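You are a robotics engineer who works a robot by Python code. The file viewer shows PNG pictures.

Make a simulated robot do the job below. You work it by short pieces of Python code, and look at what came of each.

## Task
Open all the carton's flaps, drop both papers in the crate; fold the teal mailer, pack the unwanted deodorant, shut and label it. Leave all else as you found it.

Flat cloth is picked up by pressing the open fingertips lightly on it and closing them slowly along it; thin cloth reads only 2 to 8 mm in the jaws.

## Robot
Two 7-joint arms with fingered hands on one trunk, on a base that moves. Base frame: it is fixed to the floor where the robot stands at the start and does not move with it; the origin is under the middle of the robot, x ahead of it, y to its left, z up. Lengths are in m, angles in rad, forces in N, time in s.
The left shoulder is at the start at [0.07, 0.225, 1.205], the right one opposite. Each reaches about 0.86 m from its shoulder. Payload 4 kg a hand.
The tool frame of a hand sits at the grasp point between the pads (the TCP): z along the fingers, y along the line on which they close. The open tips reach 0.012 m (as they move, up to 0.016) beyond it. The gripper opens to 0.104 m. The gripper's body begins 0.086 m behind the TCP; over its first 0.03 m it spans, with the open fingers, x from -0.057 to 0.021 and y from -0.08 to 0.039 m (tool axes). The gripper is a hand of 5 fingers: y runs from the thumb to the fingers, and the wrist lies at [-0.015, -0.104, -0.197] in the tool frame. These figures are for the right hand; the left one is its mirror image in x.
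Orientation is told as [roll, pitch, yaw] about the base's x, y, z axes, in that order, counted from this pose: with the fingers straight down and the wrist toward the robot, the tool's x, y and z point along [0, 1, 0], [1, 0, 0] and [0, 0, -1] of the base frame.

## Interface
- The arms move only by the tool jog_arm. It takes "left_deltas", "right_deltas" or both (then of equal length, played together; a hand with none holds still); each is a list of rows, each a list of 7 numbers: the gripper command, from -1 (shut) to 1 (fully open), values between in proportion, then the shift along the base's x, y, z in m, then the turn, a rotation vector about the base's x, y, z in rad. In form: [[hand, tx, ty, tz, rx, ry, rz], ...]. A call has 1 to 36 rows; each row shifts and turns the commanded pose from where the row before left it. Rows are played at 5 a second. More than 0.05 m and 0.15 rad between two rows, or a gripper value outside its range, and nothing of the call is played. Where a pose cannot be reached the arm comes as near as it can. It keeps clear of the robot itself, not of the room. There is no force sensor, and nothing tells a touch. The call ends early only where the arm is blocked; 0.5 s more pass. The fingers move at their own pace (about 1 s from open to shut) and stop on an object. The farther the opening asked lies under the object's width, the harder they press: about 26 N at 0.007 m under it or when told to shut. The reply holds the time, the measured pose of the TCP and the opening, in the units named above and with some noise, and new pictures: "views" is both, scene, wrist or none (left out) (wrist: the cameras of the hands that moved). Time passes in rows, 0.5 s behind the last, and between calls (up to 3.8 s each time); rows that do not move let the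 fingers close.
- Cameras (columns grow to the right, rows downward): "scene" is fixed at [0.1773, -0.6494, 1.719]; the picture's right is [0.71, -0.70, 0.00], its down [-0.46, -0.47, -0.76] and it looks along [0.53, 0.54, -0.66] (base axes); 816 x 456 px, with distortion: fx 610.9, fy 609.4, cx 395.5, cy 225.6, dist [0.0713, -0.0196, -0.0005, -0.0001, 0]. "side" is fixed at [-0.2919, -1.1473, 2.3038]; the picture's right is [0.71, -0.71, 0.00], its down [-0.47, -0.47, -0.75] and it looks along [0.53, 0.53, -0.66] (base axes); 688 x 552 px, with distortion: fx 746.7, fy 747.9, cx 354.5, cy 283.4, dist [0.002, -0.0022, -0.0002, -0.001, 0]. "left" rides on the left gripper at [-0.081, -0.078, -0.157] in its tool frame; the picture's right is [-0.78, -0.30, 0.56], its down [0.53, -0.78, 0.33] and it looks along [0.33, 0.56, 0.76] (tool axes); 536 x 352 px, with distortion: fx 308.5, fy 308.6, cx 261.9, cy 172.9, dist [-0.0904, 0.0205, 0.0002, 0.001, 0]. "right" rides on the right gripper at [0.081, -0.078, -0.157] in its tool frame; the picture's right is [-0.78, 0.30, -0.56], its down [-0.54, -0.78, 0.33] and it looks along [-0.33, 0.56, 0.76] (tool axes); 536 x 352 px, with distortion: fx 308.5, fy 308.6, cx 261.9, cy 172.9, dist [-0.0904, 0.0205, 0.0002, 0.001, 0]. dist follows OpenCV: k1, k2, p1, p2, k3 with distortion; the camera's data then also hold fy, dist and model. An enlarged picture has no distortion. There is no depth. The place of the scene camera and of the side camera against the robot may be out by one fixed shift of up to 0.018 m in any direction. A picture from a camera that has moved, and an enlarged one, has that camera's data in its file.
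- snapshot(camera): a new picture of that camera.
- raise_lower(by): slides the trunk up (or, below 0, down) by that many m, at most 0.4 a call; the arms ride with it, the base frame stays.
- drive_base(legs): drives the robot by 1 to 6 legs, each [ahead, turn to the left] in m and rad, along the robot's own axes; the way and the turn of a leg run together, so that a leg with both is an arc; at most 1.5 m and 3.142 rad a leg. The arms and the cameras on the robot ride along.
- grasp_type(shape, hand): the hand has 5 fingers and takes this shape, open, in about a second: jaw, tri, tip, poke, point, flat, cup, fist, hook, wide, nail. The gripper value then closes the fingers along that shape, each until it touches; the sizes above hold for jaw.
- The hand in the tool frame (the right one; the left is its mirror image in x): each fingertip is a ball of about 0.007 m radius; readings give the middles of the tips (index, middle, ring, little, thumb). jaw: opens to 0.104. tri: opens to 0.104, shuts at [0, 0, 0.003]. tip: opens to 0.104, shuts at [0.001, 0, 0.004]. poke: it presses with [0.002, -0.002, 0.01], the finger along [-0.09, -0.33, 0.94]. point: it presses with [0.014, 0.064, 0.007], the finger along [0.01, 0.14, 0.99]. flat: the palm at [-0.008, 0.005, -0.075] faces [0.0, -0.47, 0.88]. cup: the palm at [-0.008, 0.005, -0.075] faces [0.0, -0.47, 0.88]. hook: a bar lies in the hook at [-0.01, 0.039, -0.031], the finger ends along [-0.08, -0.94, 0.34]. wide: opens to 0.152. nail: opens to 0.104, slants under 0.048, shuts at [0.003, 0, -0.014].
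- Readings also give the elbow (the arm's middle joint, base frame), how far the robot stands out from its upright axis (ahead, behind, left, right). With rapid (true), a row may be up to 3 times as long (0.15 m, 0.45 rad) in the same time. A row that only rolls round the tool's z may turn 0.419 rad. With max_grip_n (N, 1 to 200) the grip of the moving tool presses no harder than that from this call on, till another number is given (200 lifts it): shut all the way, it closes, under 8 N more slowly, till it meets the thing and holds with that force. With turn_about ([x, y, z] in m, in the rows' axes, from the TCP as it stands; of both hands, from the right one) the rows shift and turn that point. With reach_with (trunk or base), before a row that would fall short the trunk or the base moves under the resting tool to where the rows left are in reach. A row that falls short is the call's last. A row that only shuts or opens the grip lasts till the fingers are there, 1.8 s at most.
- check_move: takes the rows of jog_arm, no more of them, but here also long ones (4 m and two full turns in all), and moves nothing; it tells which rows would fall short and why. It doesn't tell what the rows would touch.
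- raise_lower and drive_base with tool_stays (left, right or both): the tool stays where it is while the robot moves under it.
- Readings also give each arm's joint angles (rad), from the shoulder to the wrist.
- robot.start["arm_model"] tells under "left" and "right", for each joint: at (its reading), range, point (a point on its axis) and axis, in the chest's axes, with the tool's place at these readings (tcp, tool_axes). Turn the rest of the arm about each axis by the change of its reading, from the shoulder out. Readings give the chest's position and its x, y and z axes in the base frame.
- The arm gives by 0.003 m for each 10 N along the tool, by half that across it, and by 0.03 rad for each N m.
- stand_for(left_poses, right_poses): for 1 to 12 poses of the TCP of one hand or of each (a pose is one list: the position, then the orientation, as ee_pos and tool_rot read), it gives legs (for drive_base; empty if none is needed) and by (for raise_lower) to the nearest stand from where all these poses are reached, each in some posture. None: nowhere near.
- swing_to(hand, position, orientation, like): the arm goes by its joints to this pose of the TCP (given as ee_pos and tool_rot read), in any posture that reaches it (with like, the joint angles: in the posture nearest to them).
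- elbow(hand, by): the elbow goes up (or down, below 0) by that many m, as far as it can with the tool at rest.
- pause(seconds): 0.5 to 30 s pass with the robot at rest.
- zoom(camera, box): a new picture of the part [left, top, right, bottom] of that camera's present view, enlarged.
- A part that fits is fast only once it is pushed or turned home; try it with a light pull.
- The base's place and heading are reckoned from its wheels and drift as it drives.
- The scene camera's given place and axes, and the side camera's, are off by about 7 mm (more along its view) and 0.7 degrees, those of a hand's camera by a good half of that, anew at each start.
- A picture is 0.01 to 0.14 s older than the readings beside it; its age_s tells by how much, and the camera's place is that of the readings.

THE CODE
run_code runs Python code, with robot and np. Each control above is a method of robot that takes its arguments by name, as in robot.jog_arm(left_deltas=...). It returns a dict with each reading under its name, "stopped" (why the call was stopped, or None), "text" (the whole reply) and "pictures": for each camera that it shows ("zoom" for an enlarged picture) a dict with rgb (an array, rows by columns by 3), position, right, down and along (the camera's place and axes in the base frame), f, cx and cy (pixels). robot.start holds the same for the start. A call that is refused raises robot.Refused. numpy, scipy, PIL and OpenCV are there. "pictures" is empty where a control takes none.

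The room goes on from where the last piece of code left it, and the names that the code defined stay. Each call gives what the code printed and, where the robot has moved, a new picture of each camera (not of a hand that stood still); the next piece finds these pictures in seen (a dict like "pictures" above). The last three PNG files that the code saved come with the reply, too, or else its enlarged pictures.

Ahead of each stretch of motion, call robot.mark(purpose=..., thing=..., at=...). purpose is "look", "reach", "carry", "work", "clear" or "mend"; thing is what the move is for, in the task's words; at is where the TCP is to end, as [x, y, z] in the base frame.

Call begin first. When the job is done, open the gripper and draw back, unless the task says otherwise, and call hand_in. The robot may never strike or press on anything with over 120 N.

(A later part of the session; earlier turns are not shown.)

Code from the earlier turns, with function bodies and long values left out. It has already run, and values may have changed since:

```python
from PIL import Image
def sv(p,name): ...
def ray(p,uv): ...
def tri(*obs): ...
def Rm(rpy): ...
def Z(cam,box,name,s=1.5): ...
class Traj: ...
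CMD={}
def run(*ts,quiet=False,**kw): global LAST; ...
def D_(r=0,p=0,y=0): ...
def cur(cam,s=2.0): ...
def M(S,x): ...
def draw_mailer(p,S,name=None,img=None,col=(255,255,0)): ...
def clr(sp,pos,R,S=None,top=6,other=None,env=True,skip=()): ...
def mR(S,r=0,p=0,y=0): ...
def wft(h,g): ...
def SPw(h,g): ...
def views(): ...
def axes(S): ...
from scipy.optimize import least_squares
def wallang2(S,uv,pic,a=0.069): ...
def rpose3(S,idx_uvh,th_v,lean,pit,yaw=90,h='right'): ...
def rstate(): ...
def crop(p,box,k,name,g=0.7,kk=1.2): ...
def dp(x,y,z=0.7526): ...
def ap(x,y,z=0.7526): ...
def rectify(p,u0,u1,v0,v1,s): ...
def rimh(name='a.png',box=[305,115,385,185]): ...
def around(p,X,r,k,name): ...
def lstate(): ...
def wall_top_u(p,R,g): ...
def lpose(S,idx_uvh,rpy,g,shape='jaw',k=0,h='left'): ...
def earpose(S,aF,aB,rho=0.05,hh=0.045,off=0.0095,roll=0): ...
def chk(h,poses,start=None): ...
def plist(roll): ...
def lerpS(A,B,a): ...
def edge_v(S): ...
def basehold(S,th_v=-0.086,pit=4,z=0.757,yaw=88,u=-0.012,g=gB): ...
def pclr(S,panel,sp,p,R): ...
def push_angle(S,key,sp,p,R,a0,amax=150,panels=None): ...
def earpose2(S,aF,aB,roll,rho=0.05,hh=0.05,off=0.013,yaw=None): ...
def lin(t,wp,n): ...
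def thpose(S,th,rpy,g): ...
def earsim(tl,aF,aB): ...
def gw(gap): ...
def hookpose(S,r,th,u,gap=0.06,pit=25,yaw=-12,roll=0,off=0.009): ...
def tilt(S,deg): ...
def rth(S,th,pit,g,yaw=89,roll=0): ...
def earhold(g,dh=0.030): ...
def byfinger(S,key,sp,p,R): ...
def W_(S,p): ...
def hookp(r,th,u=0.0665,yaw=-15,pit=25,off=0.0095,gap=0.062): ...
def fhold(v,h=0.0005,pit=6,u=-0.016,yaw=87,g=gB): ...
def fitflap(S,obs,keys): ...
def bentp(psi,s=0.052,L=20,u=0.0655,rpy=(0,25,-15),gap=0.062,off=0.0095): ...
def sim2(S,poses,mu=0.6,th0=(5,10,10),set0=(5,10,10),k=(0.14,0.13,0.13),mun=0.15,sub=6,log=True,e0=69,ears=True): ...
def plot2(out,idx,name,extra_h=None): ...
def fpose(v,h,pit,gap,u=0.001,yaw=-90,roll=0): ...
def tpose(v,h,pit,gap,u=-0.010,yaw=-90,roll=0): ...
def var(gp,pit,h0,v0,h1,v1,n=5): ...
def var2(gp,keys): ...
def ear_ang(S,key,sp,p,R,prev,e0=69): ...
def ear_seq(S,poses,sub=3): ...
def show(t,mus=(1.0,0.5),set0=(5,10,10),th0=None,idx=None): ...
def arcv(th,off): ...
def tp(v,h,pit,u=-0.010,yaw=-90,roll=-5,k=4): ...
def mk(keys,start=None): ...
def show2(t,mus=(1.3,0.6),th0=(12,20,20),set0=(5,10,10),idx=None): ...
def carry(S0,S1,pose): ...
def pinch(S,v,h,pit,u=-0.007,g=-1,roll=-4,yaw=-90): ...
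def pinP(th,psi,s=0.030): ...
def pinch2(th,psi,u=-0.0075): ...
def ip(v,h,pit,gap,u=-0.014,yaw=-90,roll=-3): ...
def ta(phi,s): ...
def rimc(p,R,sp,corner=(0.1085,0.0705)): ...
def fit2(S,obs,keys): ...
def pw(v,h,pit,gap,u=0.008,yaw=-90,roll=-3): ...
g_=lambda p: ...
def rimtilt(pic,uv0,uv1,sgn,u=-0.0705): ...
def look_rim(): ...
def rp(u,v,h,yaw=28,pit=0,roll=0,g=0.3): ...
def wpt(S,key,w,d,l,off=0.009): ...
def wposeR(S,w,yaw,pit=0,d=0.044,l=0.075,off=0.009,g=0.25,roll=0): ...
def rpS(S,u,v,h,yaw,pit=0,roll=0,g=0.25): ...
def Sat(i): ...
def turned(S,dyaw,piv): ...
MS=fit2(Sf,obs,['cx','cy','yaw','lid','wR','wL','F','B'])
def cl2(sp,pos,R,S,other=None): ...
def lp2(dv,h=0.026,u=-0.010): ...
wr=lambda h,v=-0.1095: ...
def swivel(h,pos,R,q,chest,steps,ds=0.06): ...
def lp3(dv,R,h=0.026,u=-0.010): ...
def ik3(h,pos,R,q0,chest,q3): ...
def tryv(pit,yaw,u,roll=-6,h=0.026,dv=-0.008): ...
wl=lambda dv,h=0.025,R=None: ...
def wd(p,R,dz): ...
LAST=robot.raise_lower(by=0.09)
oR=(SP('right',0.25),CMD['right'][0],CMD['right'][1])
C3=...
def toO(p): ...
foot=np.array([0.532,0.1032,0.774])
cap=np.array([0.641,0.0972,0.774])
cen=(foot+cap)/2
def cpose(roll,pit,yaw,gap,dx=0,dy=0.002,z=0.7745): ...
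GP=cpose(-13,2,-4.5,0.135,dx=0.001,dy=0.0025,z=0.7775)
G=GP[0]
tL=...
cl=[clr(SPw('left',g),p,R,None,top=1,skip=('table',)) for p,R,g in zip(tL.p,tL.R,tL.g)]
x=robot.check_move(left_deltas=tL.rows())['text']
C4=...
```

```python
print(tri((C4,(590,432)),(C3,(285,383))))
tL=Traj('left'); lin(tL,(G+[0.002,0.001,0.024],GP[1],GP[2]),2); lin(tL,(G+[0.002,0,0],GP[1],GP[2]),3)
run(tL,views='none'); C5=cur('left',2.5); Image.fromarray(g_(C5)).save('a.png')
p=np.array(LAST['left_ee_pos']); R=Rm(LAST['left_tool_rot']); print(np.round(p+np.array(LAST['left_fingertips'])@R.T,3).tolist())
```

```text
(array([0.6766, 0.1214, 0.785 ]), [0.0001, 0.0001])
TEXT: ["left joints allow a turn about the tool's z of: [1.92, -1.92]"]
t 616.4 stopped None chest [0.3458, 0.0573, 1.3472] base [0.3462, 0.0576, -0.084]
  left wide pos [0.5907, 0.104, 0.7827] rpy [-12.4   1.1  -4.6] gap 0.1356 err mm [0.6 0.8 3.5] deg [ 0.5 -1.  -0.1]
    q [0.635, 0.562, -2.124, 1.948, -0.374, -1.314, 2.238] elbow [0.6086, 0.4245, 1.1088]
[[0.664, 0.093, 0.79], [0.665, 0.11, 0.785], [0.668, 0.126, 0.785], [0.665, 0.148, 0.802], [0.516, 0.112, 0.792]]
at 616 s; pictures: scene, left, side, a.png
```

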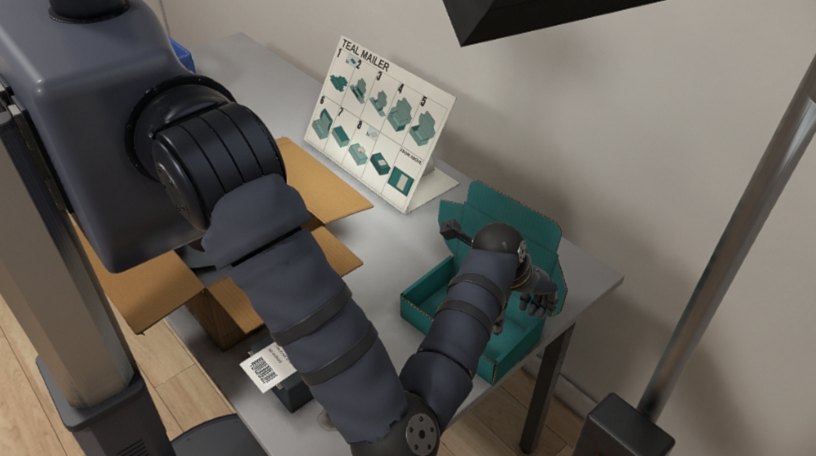

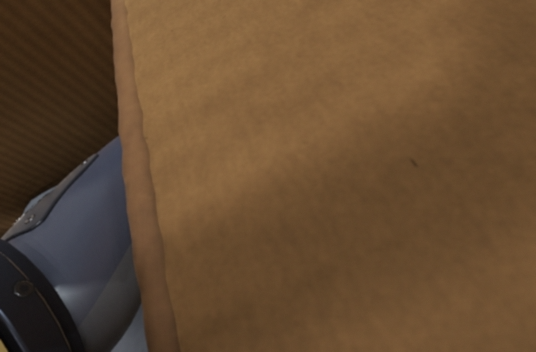

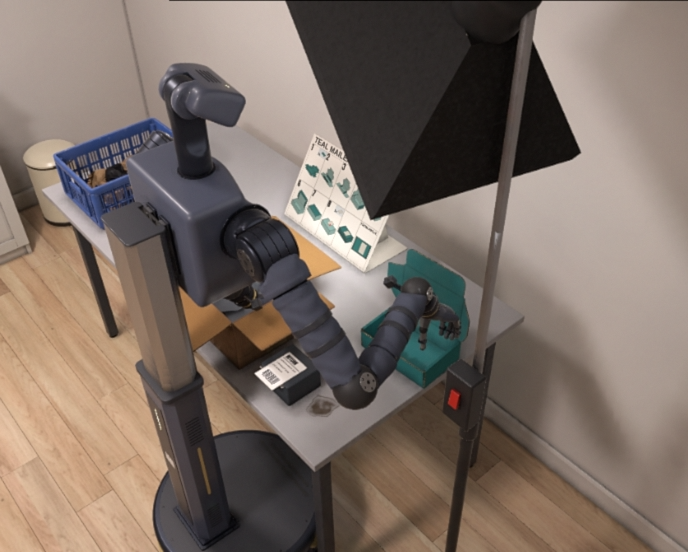

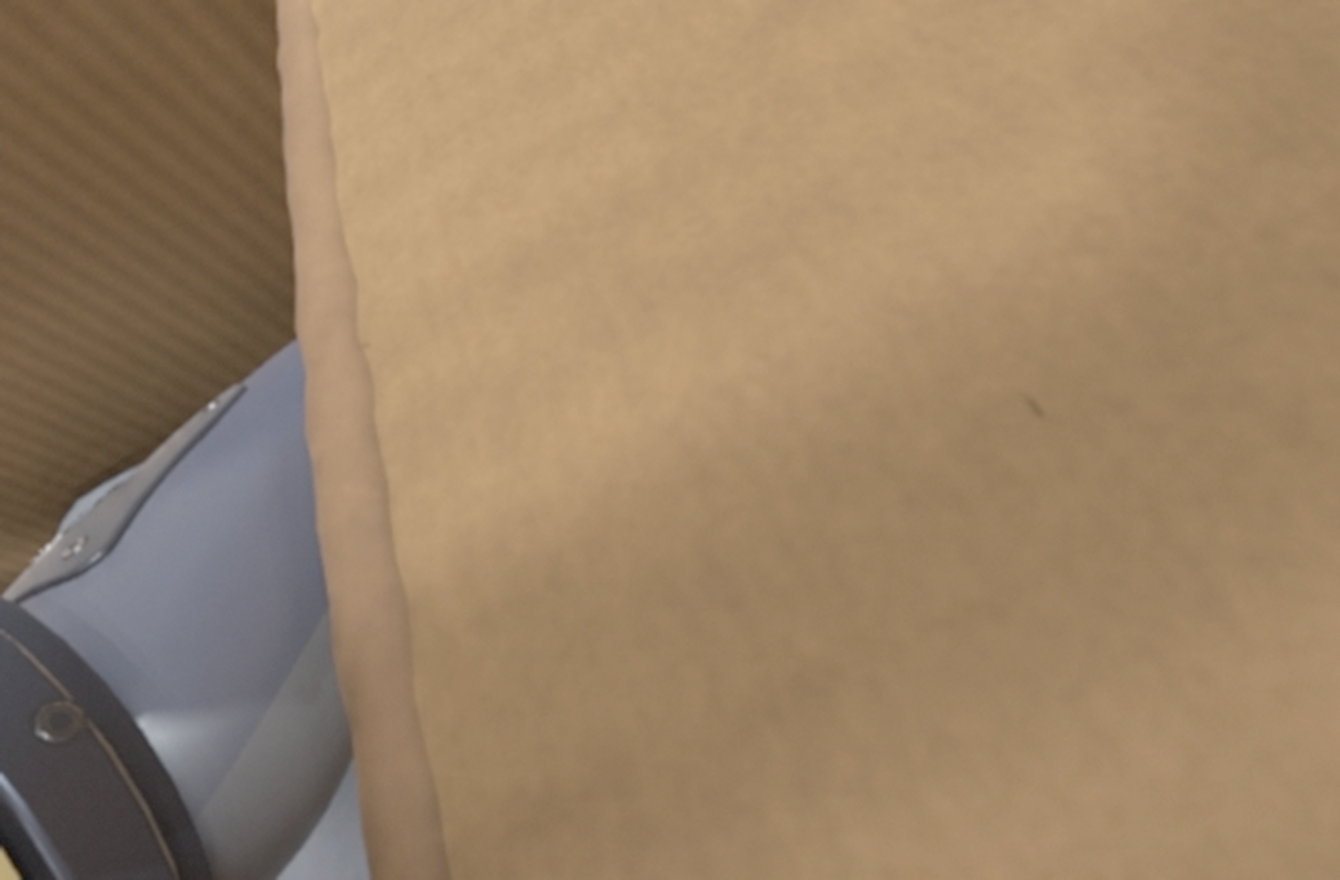

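```python
f11=np.array(wft('left',gw(0.11))); f11[:,2]-=0.001
for roll,pit,yaw,dy in ((-9,-3,-3.5,0.002),(-7,-3,-3.5,0.003),(-9,-1.5,-3.5,0.002),(-10,-4,-3,0.001)):
    w=cpose(roll,pit,yaw,0.11,dx=0.0,dy=dy,z=0.778)
    print(roll,pit,np.round(w[0],4),np.round(w[0]+f11@w[1].T,3).tolist(),clr(SPw('left',w[2]),w[0],w[1],None,top=4,skip=('table',)))
```

```text
-9 -3 [0.587  0.1026 0.7798] [[0.648, 0.093, 0.783], [0.65, 0.109, 0.779], [0.651, 0.126, 0.781], [0.648, 0.145, 0.797], [0.524, 0.106, 0.776]] 3.6 cartR cam- | 5.5 flapR cam- | 6.0 cartR idx2- | 6.4 cartR idx3-
-7 -3 [0.587  0.1035 0.7798] [[0.648, 0.094, 0.783], [0.65, 0.11, 0.78], [0.651, 0.128, 0.782], [0.648, 0.145, 0.799], [0.524, 0.107, 0.776]] 2.8 cartR cam+ | 4.6 flapR cam- | 5.3 cartR palm- | 6.5 cartR idx2-
-9 -1.5 [0.587  0.1026 0.7798] [[0.648, 0.093, 0.781], [0.65, 0.109, 0.778], [0.652, 0.126, 0.779], [0.649, 0.145, 0.795], [0.524, 0.106, 0.778]] 5.9 cartR cam- | 6.0 cartR idx2- | 6.4 cartR idx3- | 7.1 cartR palm-
-10 -4 [0.5869 0.1016 0.7798] [[0.648, 0.092, 0.784], [0.65, 0.109, 0.78], [0.651, 0.126, 0.781], [0.648, 0.145, 0.797], [0.524, 0.105, 0.775]] 2.5 cartR cam- | 2.9 flapN wrist- | 3.7 cartN wrist+ | 4.3 flapR cam-
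at 616 s; pictures: none, as the robot has not moved
```

```python
GP=cpose(-9,-2,-3.5,0.128,dx=0.0005,dy=0.0015,z=0.779)
tL=Traj('left'); lin(tL,GP,2); tL.add(GP[0],GP[1],gw(0.115)); tL.add(GP[0],GP[1],gw(0.097)); tL.hold(3)
run(tL,views='none',max_grip_n=20)
p=np.array(LAST['left_ee_pos']); R=Rm(LAST['left_tool_rot']); print(np.round(p+np.array(LAST['left_fingertips'])@R.T,3).tolist())
```

```text
TEXT: ["left joints allow a turn about the tool's z of: [5.76, -1.745]"]
t 623.7 stopped None chest [0.3446, 0.0569, 1.3472] base [0.3462, 0.0576, -0.084]
  left wide pos [0.5869, 0.1009, 0.7853] rpy [-8.5 -2.3 -3.8] gap 0.1028 err mm [-0.6 -1.2  4.5] deg [ 0.5 -0.4 -0.3]
    q [0.595, 0.515, -2.121, 1.941, -0.4, -1.447, 2.196] elbow [0.6024, 0.4099, 1.0962]
[[0.644, 0.091, 0.786], [0.644, 0.107, 0.781], [0.65, 0.124, 0.785], [0.645, 0.142, 0.799], [0.527, 0.106, 0.781]]
at 624 s; pictures: scene, left, side
```

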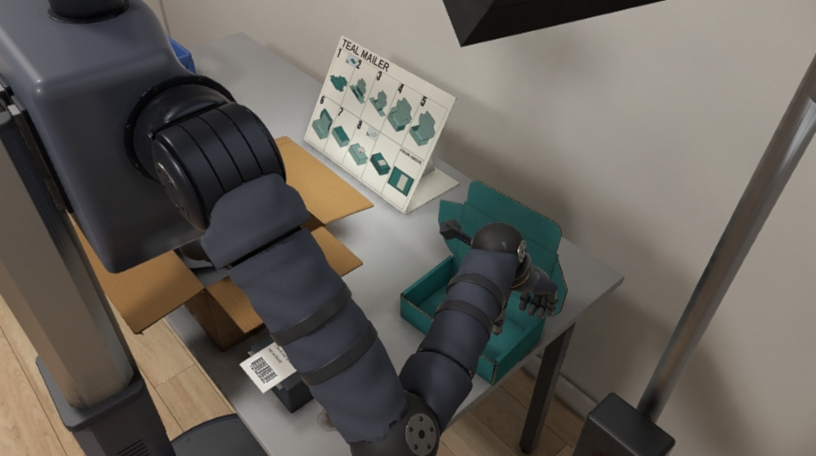

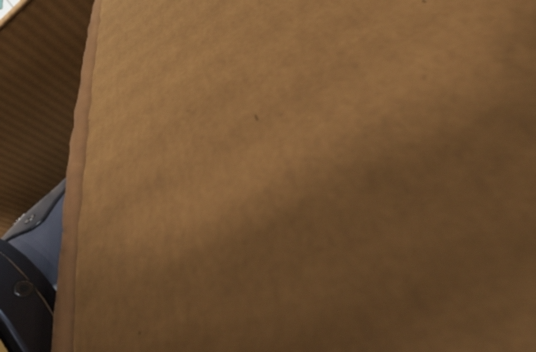

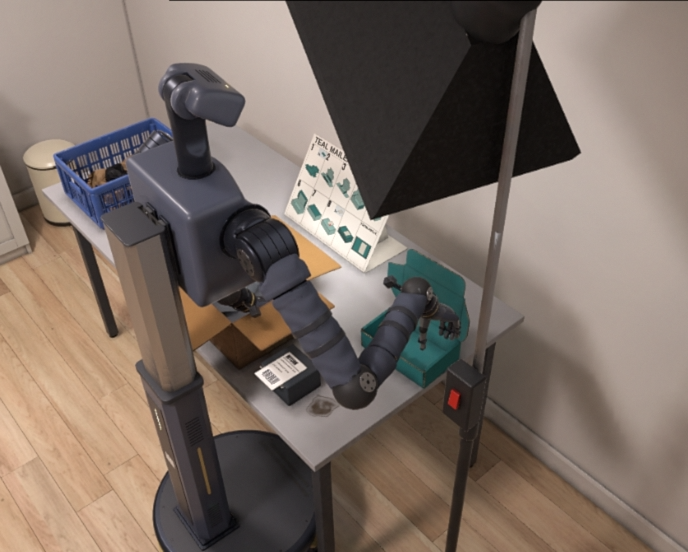

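```python
p0,R0l,g0=CMD['left']
tL=Traj('left'); lin(tL,(p0+[0,0,0.016],R0l,g0),2); lin(tL,(p0+[0,0.002,0.04],R0l,g0),2); lin(tL,(p0+[0.003,0.018,0.105],D_(-7,2,-6),g0),3)
print([clr(SPw('left',gw(0.103)),p,R,None,top=1,skip=('table',)) for p,R,g in zip(tL.p,tL.R,tL.g)][::2])
robot.mark(purpose='carry',thing='unwanted deodorant',at=[0.82,-0.18,0.775])
run(tL,views='none'); C6=cur('left',2.5); Image.fromarray(g_(C6)).save('a.png'); print(np.round(LAST['left_fingertips'],3).tolist())
```

```text
['5.4 cartR idx2-', '5.4 cartR idx2-', '7.4 cartR idx2-', '16.3 cartR idx2-']
TEXT: ["left joints allow a turn about the tool's z of: [1.745, -1.396]"]
t 625.6 stopped None chest [0.3461, 0.0573, 1.3473] base [0.3462, 0.0576, -0.084]
  left wide pos [0.59, 0.1216, 0.8886] rpy [-6.8  1.5 -6. ] gap 0.1033 err mm [-0.5  1.5  2.8] deg [ 0.2 -0.5 -0. ]
    q [0.763, 0.639, -2.103, 2.335, -0.222, -1.604, 2.025] elbow [0.6328, 0.44, 1.1407]
[[-0.007, 0.059, 0.003], [0.011, 0.058, 0.004], [0.027, 0.053, 0.001], [0.043, 0.053, -0.017], [0.002, -0.059, 0.002]]
at 626 s; pictures: scene, left, side, a.png
```

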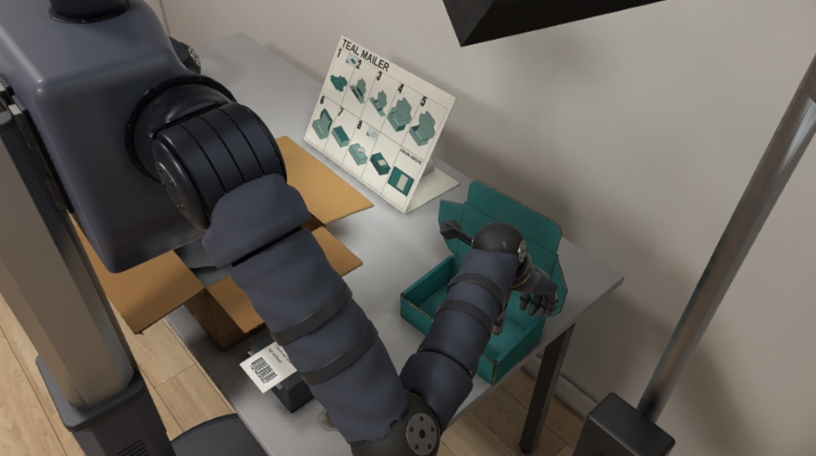

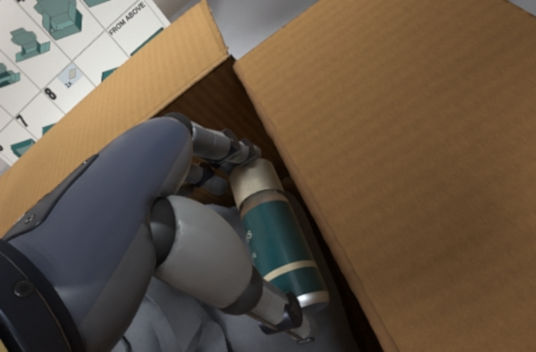

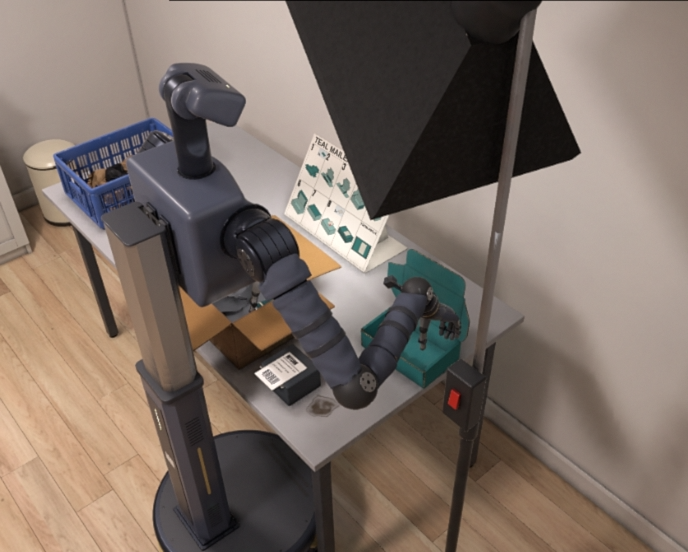

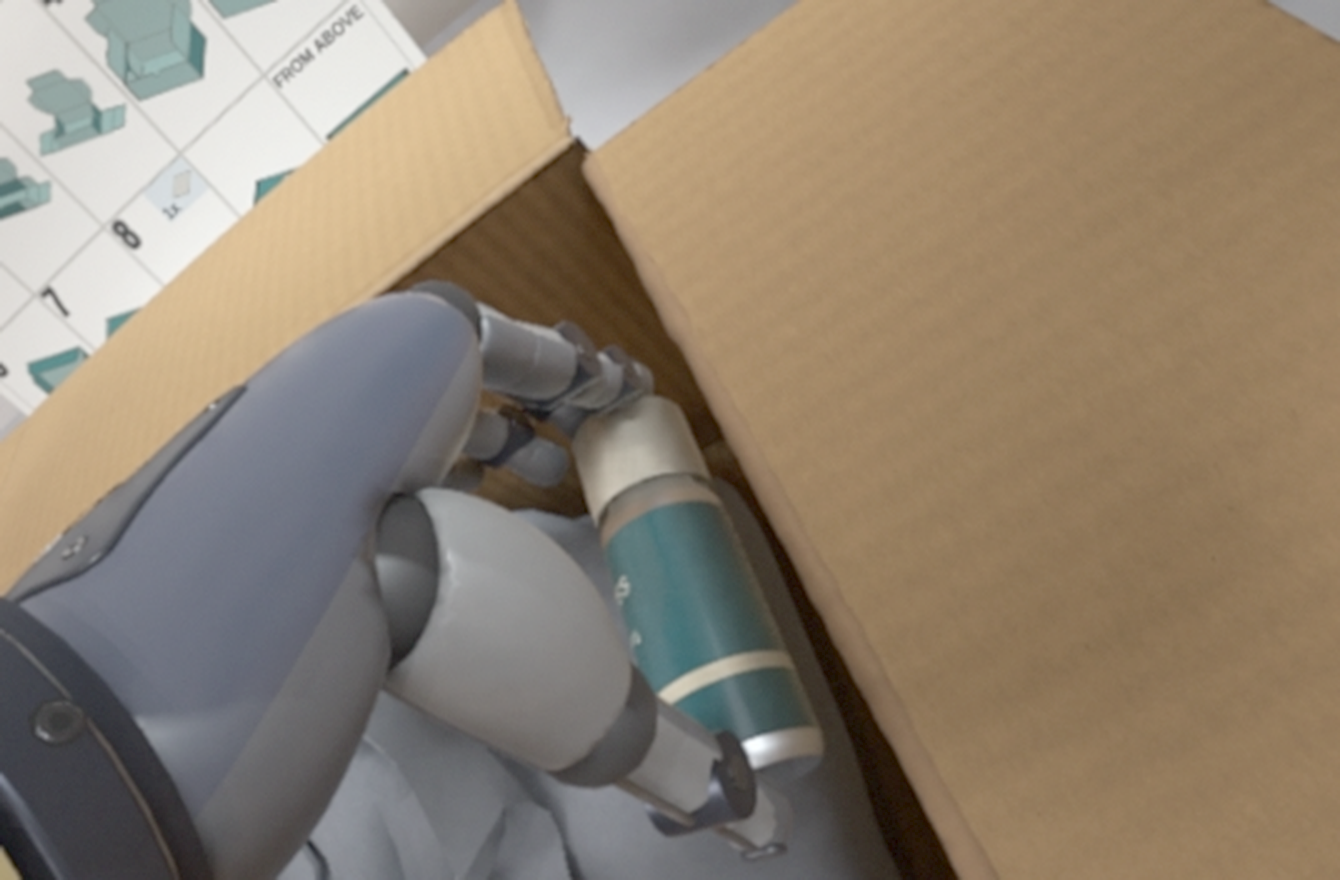

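```python
p=np.array(LAST['left_ee_pos']); R=Rm(LAST['left_tool_rot'])
sil=[((718,497),0.017),((770,620),0.017),((820,740),0.017),((604,545),0.017),((632,660),0.017)]
def res(x):
    A=p+R@np.array([x[0],0.05,x[1]]); B=p+R@np.array([x[2],-0.05,x[3]]); d=(A-B)/np.linalg.norm(A-B); out=[]
    for k,(uv,r) in enumerate(sil):
        o,e=ray(C6,uv); n=np.cross(e,d); n/=np.linalg.norm(n); out.append(abs((A-o)@n)-r)
    return np.r_[np.array(out)*1000,30*(np.array(x)-[0,0.013,-0.002,0.009])]
r=least_squares(res,[0,0.013,-0.002,0.009]); print(np.round(r.x,4),np.round(r.fun,2))
a,b=views(); sv(a,'a.png'); sv(b,'b.png'); pr=cur('right',2); Image.fromarray(draw_mailer(pr,MS)).save('c.png'); draw_mailer(b,MS,'b.png'); draw_mailer(a,MS,'a.png')
LAST=robot.pause(seconds=0.5) if False else LAST
```

```text
[ 0.0045  0.0189 -0.0043 -0.0028] [-0.07  0.05  0.03 -0.11  0.13  0.13  0.18 -0.07 -0.35]
at 630 s; pictures: c.png, b.png, a.png
```

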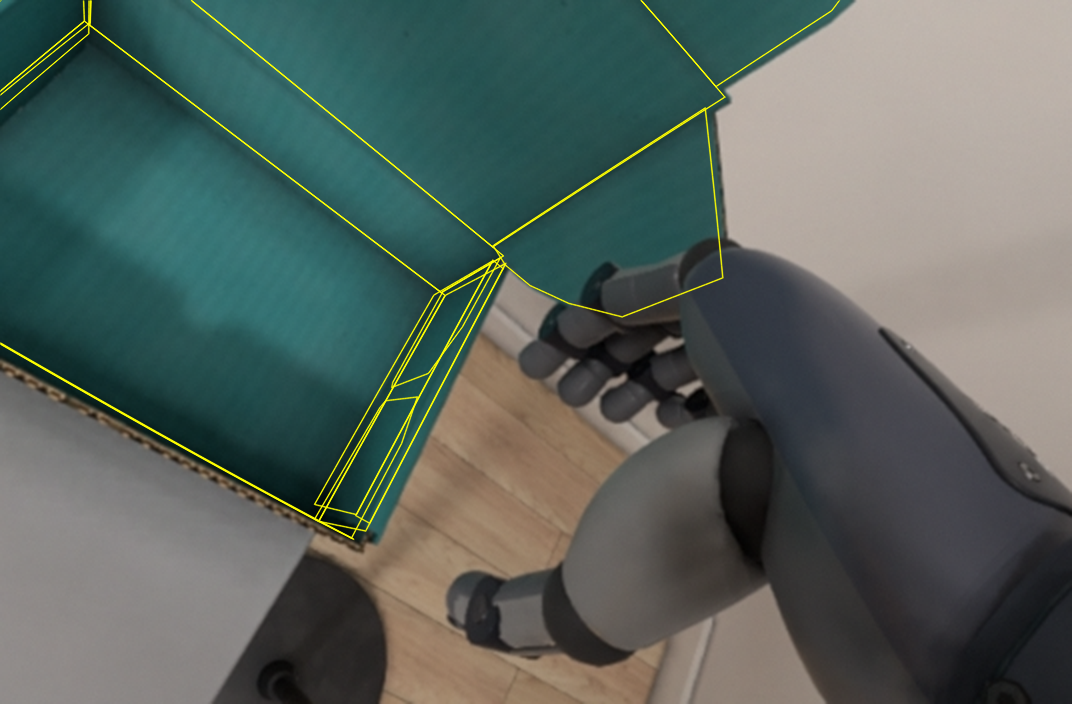

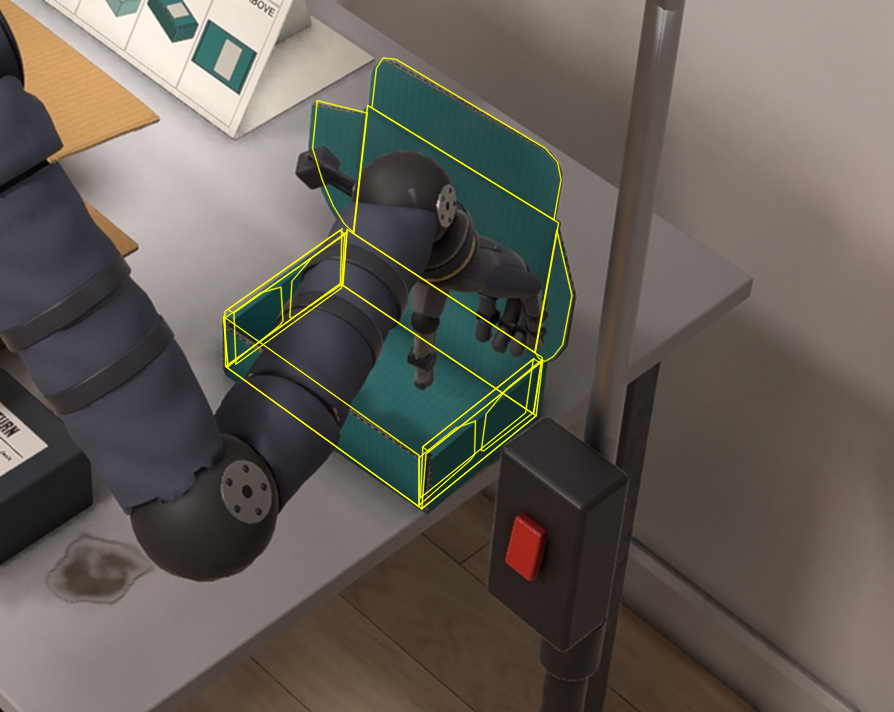

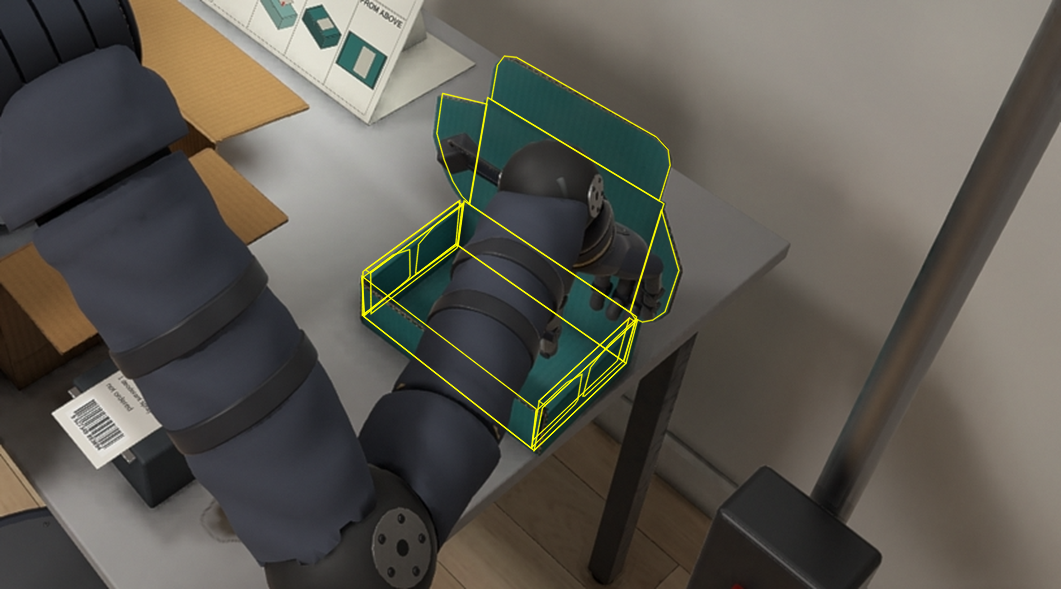

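```python
obs=[(a,(362,273),'F',0.068,-0.1125),(a,(361,317),'L',0,0.074),(a,(539,454),'R',0,-0.074),(a,(485,102),'lid',0.143,0.105),(a,(664,203),'lid',0.143,-0.105),(a,(441,94),'wL',0.058,0.115),(a,(680,273),'wR',0.058,0.115),
(b,(224,315),'F',0.068,-0.1125),(b,(225,369),'L',0,0.074),(b,(427,454),'F',0.068,0.1125),(b,(426,512),'R',0,-0.074),(b,(574,294),'wR',0.058,0.115),(b,(316,101),'wL',0.058,0.115),
(pr,(497,249),'lid',0,-0.105),(pr,(362,549),'F',0.068,0.1125),(pr,(731,98),'lid',0.143,-0.105)]
MS=fit2(MS,obs,['cx','cy','yaw','lid','wR','wL','F','B']); print(edge_v(MS)); U_,V_,Z_=axes(MS)
def withcan(sp):
    C_=np.array([[0.001+0.03*y,y,0.012+0.08*y] for y in np.linspace(-0.04,0.04,7)]); return np.vstack([sp[0],C_]),np.r_[sp[1],np.full(7,0.02)],np.r_[sp[2],['can']*7]
spC=withcan(SPw('left',gw(0.104)))
g0=CMD['left'][2]; RPl=mR(MS,3,0,-76); PL=M(MS,[-0.006,0.016,0.032])
tL=Traj('left').via([(np.array([0.597,0.125,0.935]),D_(5,5,-10),g0),(np.array([0.612,0.105,0.974]),D_(14,7,-18),g0),(np.array([0.68,0.0,0.975]),D_(8,4,-42),g0),(np.array([0.785,-0.135,0.915]),mR(MS,4,0,-68),g0),(PL+[0,0,0.075],RPl,g0)],v=0.038,w=0.12,smooth=0.018)
for p,R in zip(tL.p,tL.R): print(np.round(p,3),wd(p,R,0.09),clr(spC,p,R,MS,top=2,other=oR,skip=('table',)))
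oR2=(oR[0],oR[1]-[0,0,0.07],oR[2]); print(wd(PL,RPl,0.02),clr(withcan(SPw('left',gw(0.125))),PL,RPl,MS,top=6,other=oR2,skip=('table',)))
print(robot.check_move(left_deltas=tL.rows())['text'][:300])
```

```text
{'cx': 0.8255, 'cy': -0.1933, 'yaw': 1.6419, 'lid': -1.4242, 'wR': 37.5991, 'wL': -0.7339, 'F': 85.9034, 'B': 86.764} [ 0.  6.  2.  1. -2. -1.  3. -3.  2.  1.  1.  1.  0. -2.  0.  5.  1.  1. -5.  4. -1. -1. -0.  2.  1.  2. -1. -1. -0. -6. -2.  2.]
-0.1196608351034609
[0.591 0.12  0.886] 0.292 16.4 cartR can- | 19.7 flapR idx1+
[0.592 0.121 0.899] 0.282 17.9 cartR can- | 18.6 flapR idx2+
[0.595 0.124 0.923] 0.266 18.9 flapR idx2- | 20.2 flapR idx3+
[0.601 0.12  0.945] 0.259 14.5 flapR can+ | 16.3 cartR can-
[0.609 0.11  0.965] 0.26 12.1 flapR can- | 12.3 cartR can-
[0.622 0.09  0.974] 0.27 9.4 cartR can- | 11.3 flapR can-
[0.64  0.062 0.974] 0.286 18.9 cartR can+ | 18.9 flapR can-
[0.658 0.034 0.975] 0.304 28.4 cartR can+ | 28.7 flapR can-
[0.676 0.006 0.974] 0.326 35.7 flapR can-
[ 0.696 -0.021  0.966] 0.355 33.4 flapR can-
[ 0.717 -0.048  0.954] 0.387 28.5 flapR can-
[ 0.738 -0.075  0.942] 0.421 33.0 flapR can-
[ 0.759 -0.101  0.93 ] 0.456 
[ 0.779 -0.128  0.917] 0.492 
[ 0.797 -0.149  0.896] 0.529 
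[ 0.812 -0.169  0.87 ] 0.567 32.6 lid lit3+ | 33.1 lid litN+
[ 0.819 -0.177  0.858] 0.584 26.2 lid lit3+ | 26.7 lid lit2+
0.586 -4.1 base can+ | 12.6 L2 thN- | 15.9 L2 th3- | 16.3 eFL thN+ | 17.6 B lit3+ | 18.4 B litN+
left hand would fall short: row 3, 4, 5 (row 3: the arm would meet the robot's body; short by 0.023 m and 0.105 rad; another posture of the arm reaches the last pose; with reach_with the robot looks for a place from which the rows are in reach)
left fingertips at the last pose, as now bent (base fra
at 631 s; pictures: scene, left, side
```

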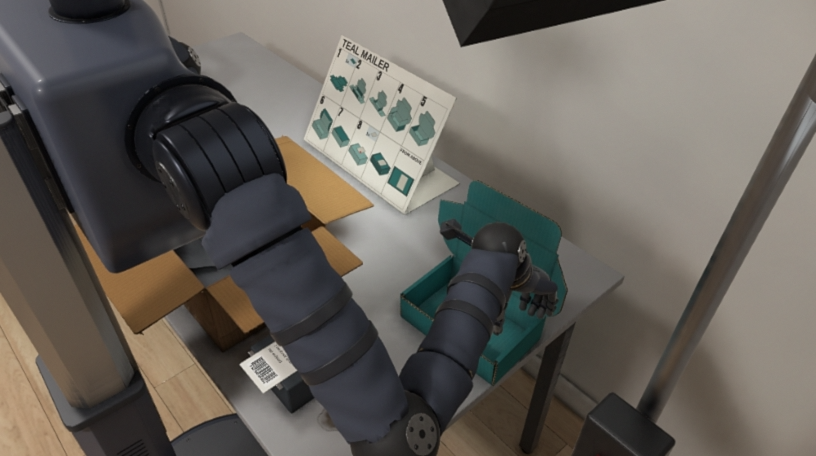

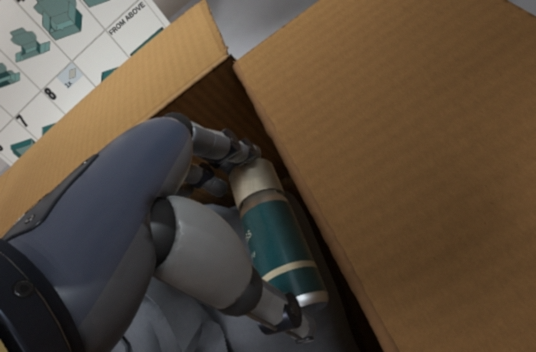

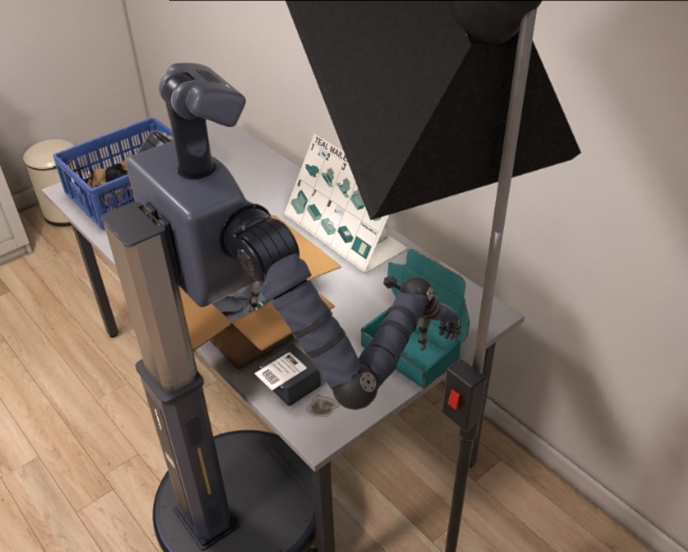

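```python
PL=M(MS,[-0.006,0.016,0.034])
for w1,w2 in ((([0.606,0.137,0.93],(0,7,-19)),([0.635,0.112,0.977],(4,6,-33))),(([0.606,0.14,0.93],(3,9,-22)),([0.635,0.115,0.978],(6,8,-36)))):
    tL=Traj('left').via([(np.array(w1[0]),D_(*w1[1]),g0),(np.array(w2[0]),D_(*w2[1]),g0),(np.array([0.695,0.0,0.975]),D_(5,3,-50),g0),(np.array([0.785,-0.135,0.915]),mR(MS,4,0,-68),g0),(PL+[0,0,0.075],RPl,g0)],v=0.038,w=0.12,smooth=0.015)
    cl=[clr(spC,p,R,MS,top=1,other=oR,skip=('table',)) for p,R in zip(tL.p,tL.R)]; print(cl[:9])
    x=robot.check_move(left_deltas=tL.rows())['text']; print(x[:160])
    if x.startswith('every'): break
```

```text
['16.4 cartR can-', '18.8 cartR can-', '18.4 cartF litN-', '12.9 cartF ringN-', '11.4 flapR can-', '12.6 cartR can-', '14.4 cartR can+', '22.7 cartR can+', '31.2 cartR can+']
every row is in reach
left fingertips at the last pose, as now bent (base frame): [[0.828, -0.236, 0.858], [0.844, -0.23, 0.858], [0.858, -0.219, 0.862], [0.873
at 631 s; pictures: scene, side
```

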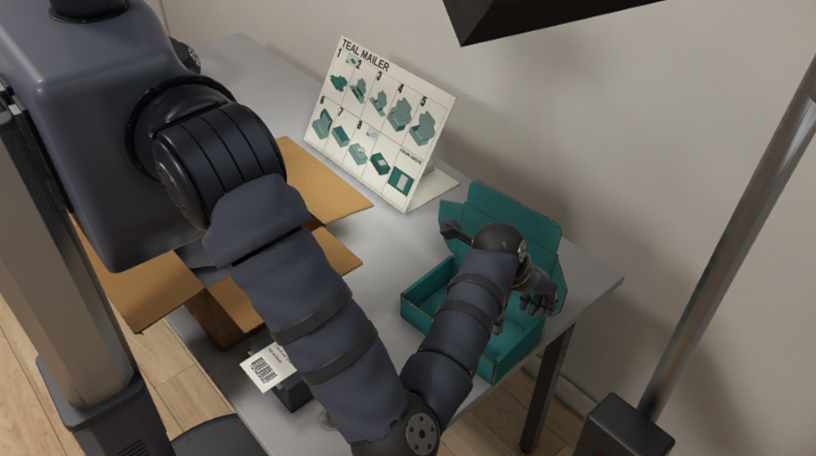

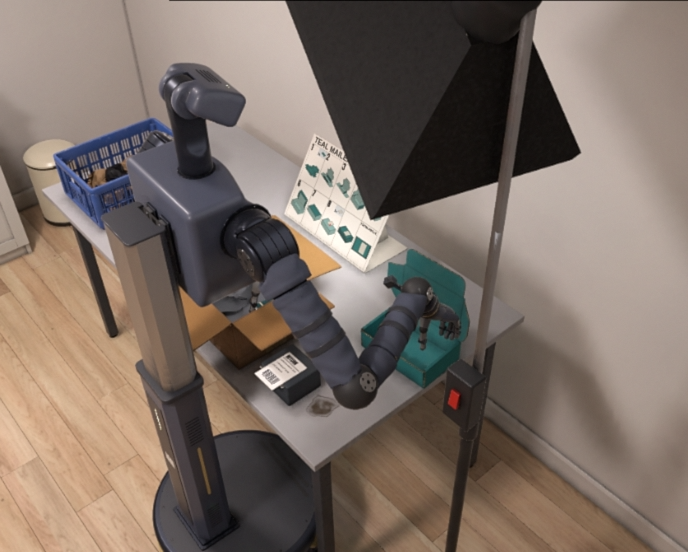

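```python
robot.mark(purpose='carry',thing='unwanted deodorant',at=list(map(float,PL)))
run(tL,views='none'); lstate()
pr=cur('right',2); pl=cur('left',2); Image.fromarray(np.vstack([g_(pr),g_(pl)])).save('c.png'); a=Z('scene',[380,200,580,400],'a.png',1.3)
```

```text
TEXT: ["left joints allow a turn about the tool's z of: [0.0, 0.0]"]
t 635.1 stopped None chest [0.3462, 0.0569, 1.3473] base [0.3462, 0.0576, -0.084]
  left wide pos [0.8175, -0.1784, 0.8613] rpy [  3.3  -0.5 -74.5] gap 0.0992 err mm [-1.6 -0.9  1. ] deg [-0.4 -0.4 -0.1]
    q [1.136, -0.136, -1.946, 1.011, 1.136, -0.452, 0.204] elbow [0.7178, 0.1892, 1.2032]
L tcp [-0.0076  0.0151  0.11  ] defl [-1.6 -0.9  1. ] gap 0.0992
[[-0.0003, -0.0403, 0.1059], [0.0169, -0.0354, 0.1068], [0.0322, -0.033, 0.1112], [0.0462, -0.0269, 0.1302], [-0.0216, 0.0738, 0.109]]
at 635 s; pictures: scene, left, side, c.png, a.png
```

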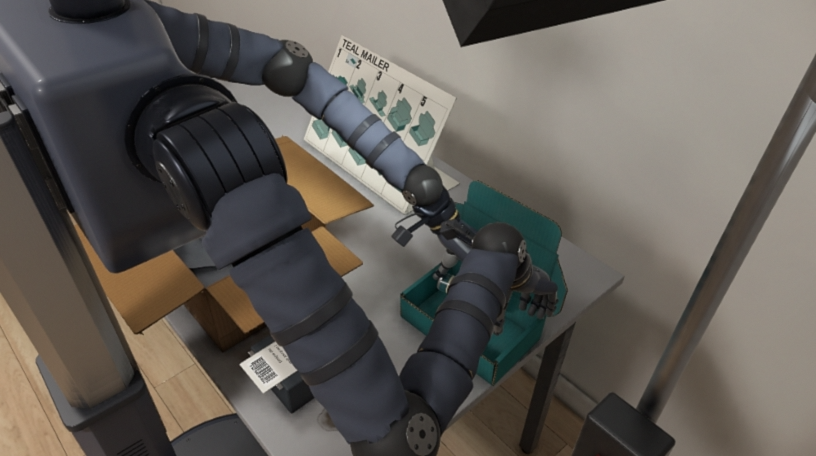

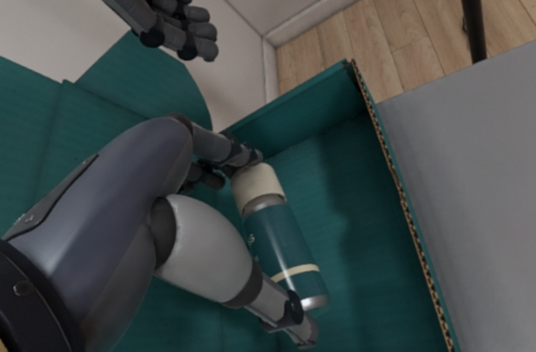

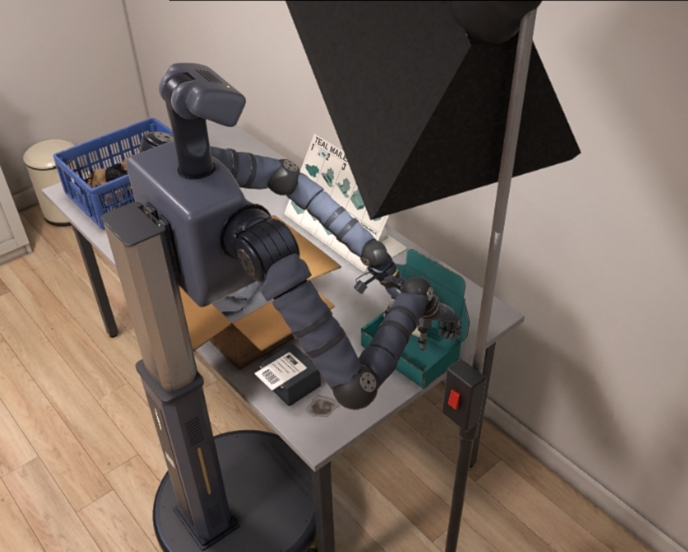

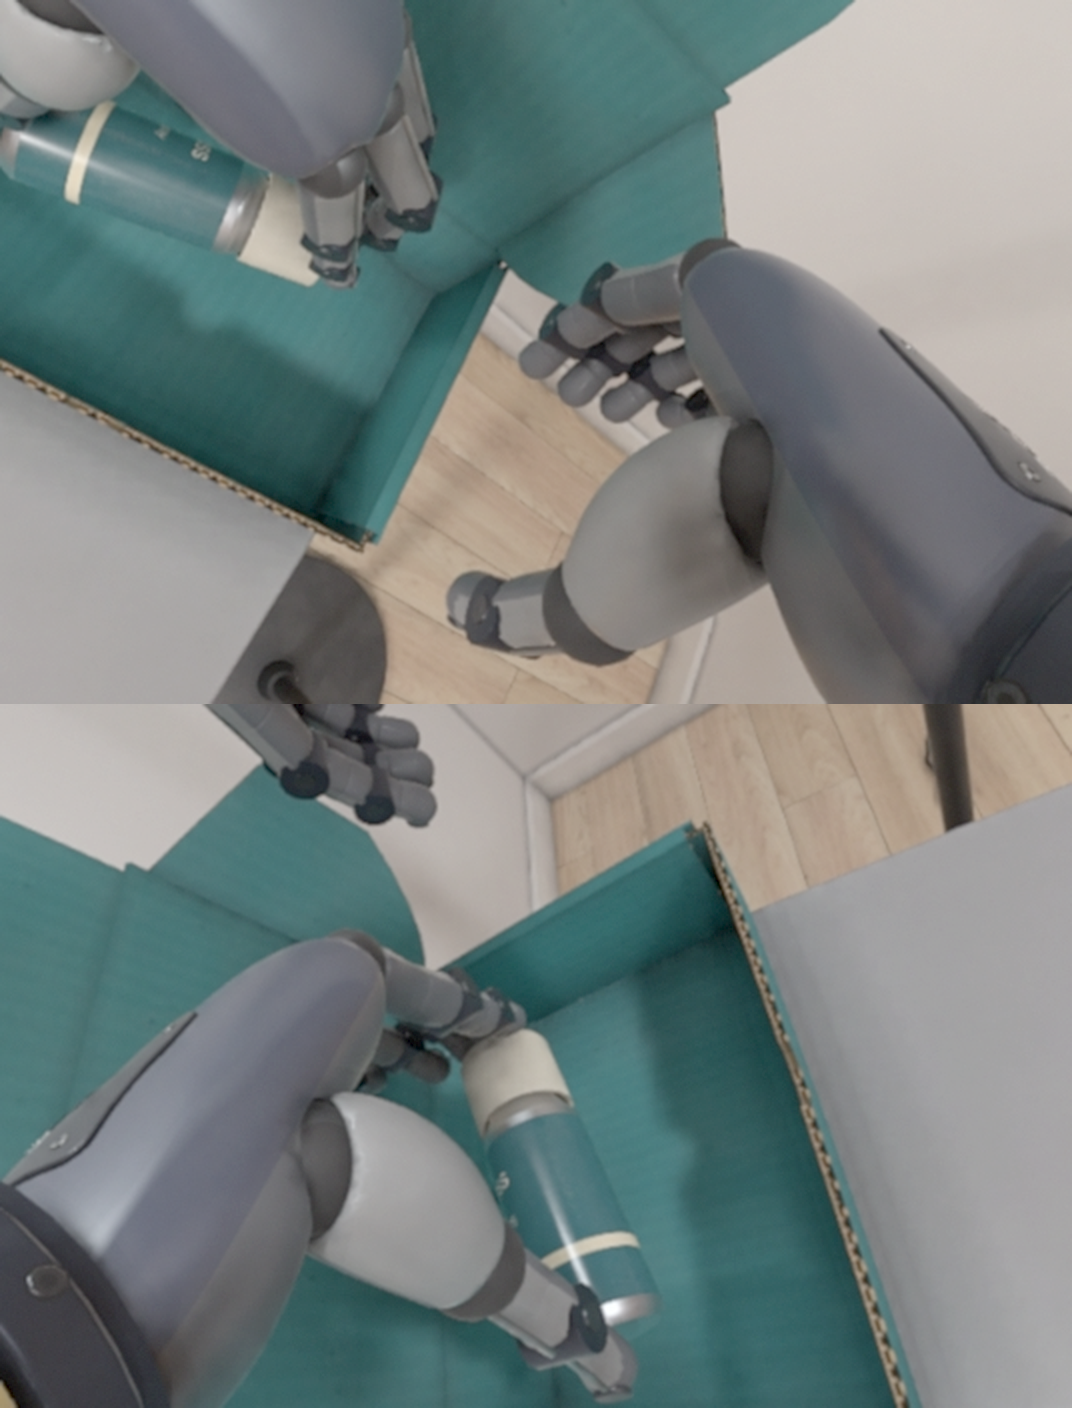

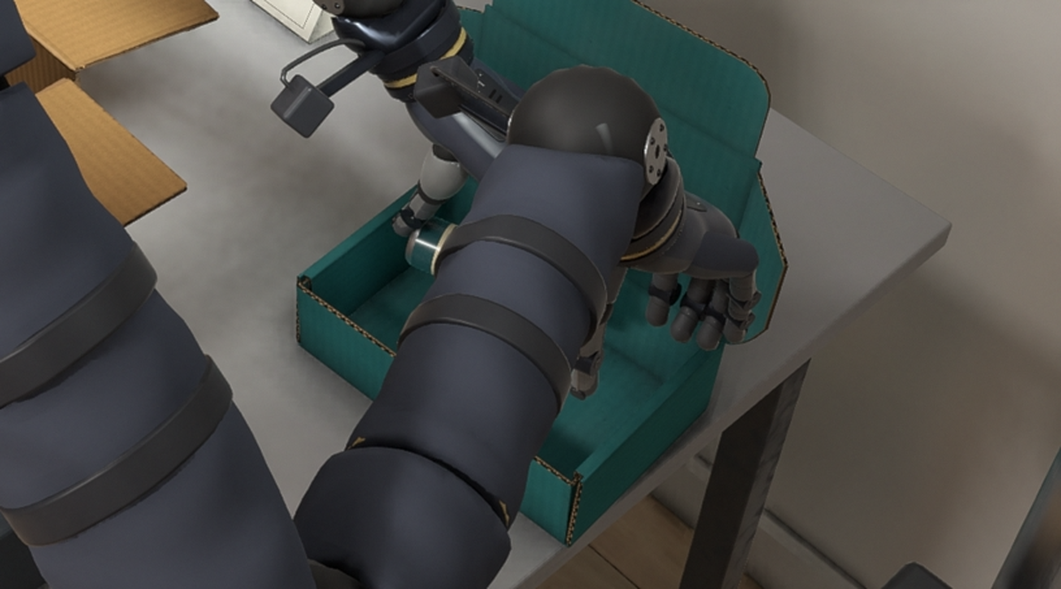

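```python
sil=[(pr,(108,104)),(pr,(75,203)),(pr,(215,250)),(pr,(145,227)),(pr,(185,130)),(pl,(637,535)),(pl,(487,437)),(pl,(577,410)),(pl,(503,505)),(pl,(658,590))]
def res(x):
    A=M(MS,[x[0],-0.03,x[1]]); B=M(MS,[x[2],0.06,x[3]]); d=(A-B)/np.linalg.norm(A-B); out=[]
    for pic,uv in sil:
        o,e=ray(pic,uv); n=np.cross(e,d); n/=np.linalg.norm(n); out.append(abs((A-o)@n)-x[4])
    return np.array(out)*1000
r=least_squares(res,[0.005,0.095,-0.018,0.1,0.017]); print(np.round(r.x,4),np.round(r.fun,1))
bot=min(r.x[1],r.x[3])-r.x[4]-0.0015; print('bottom over floor',bot)
dz=min(0.07,bot-0.004)
LAST=robot.raise_lower(by=-dz); print(LAST['stopped'],dz)
for h in ('left','right'): CMD[h][0]=CMD[h][0]-np.array([0,0,dz])
ch=np.array(LAST['chest position']); lstate(); rstate()
pr=cur('right',2); pl=cur('left',2); Image.fromarray(np.vstack([g_(pr),g_(pl)])).save('c.png')
```

```text
[ 0.0178  0.0773 -0.0239  0.1112  0.0172] [-1.2 -0.1  0.1  0.2  1.4  0.5 -0.3 -0.1  0.1 -0.6]
bottom over floor 0.058564175189531345
None 0.05456417518953134
L tcp [-0.0067  0.0142  0.0554] defl [-0.7 -1.8  1. ] gap 0.1009
[[0.0017, -0.0424, 0.0523], [0.018, -0.0379, 0.0532], [0.0331, -0.0339, 0.0566], [0.0471, -0.0278, 0.0756], [-0.021, 0.0707, 0.0525]]
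tcp [-0.0438 -0.1141  0.1104] defl [-0.4 -2.7  1.1] gap 0.0663
[[-0.0046, -0.1089, 0.1008], [-0.0059, -0.125, 0.1025], [-0.0046, -0.1424, 0.1062], [-0.0007, -0.155, 0.1214], [-0.0837, -0.1144, 0.1124]]
at 637 s; pictures: scene, right, left, side, c.png
```

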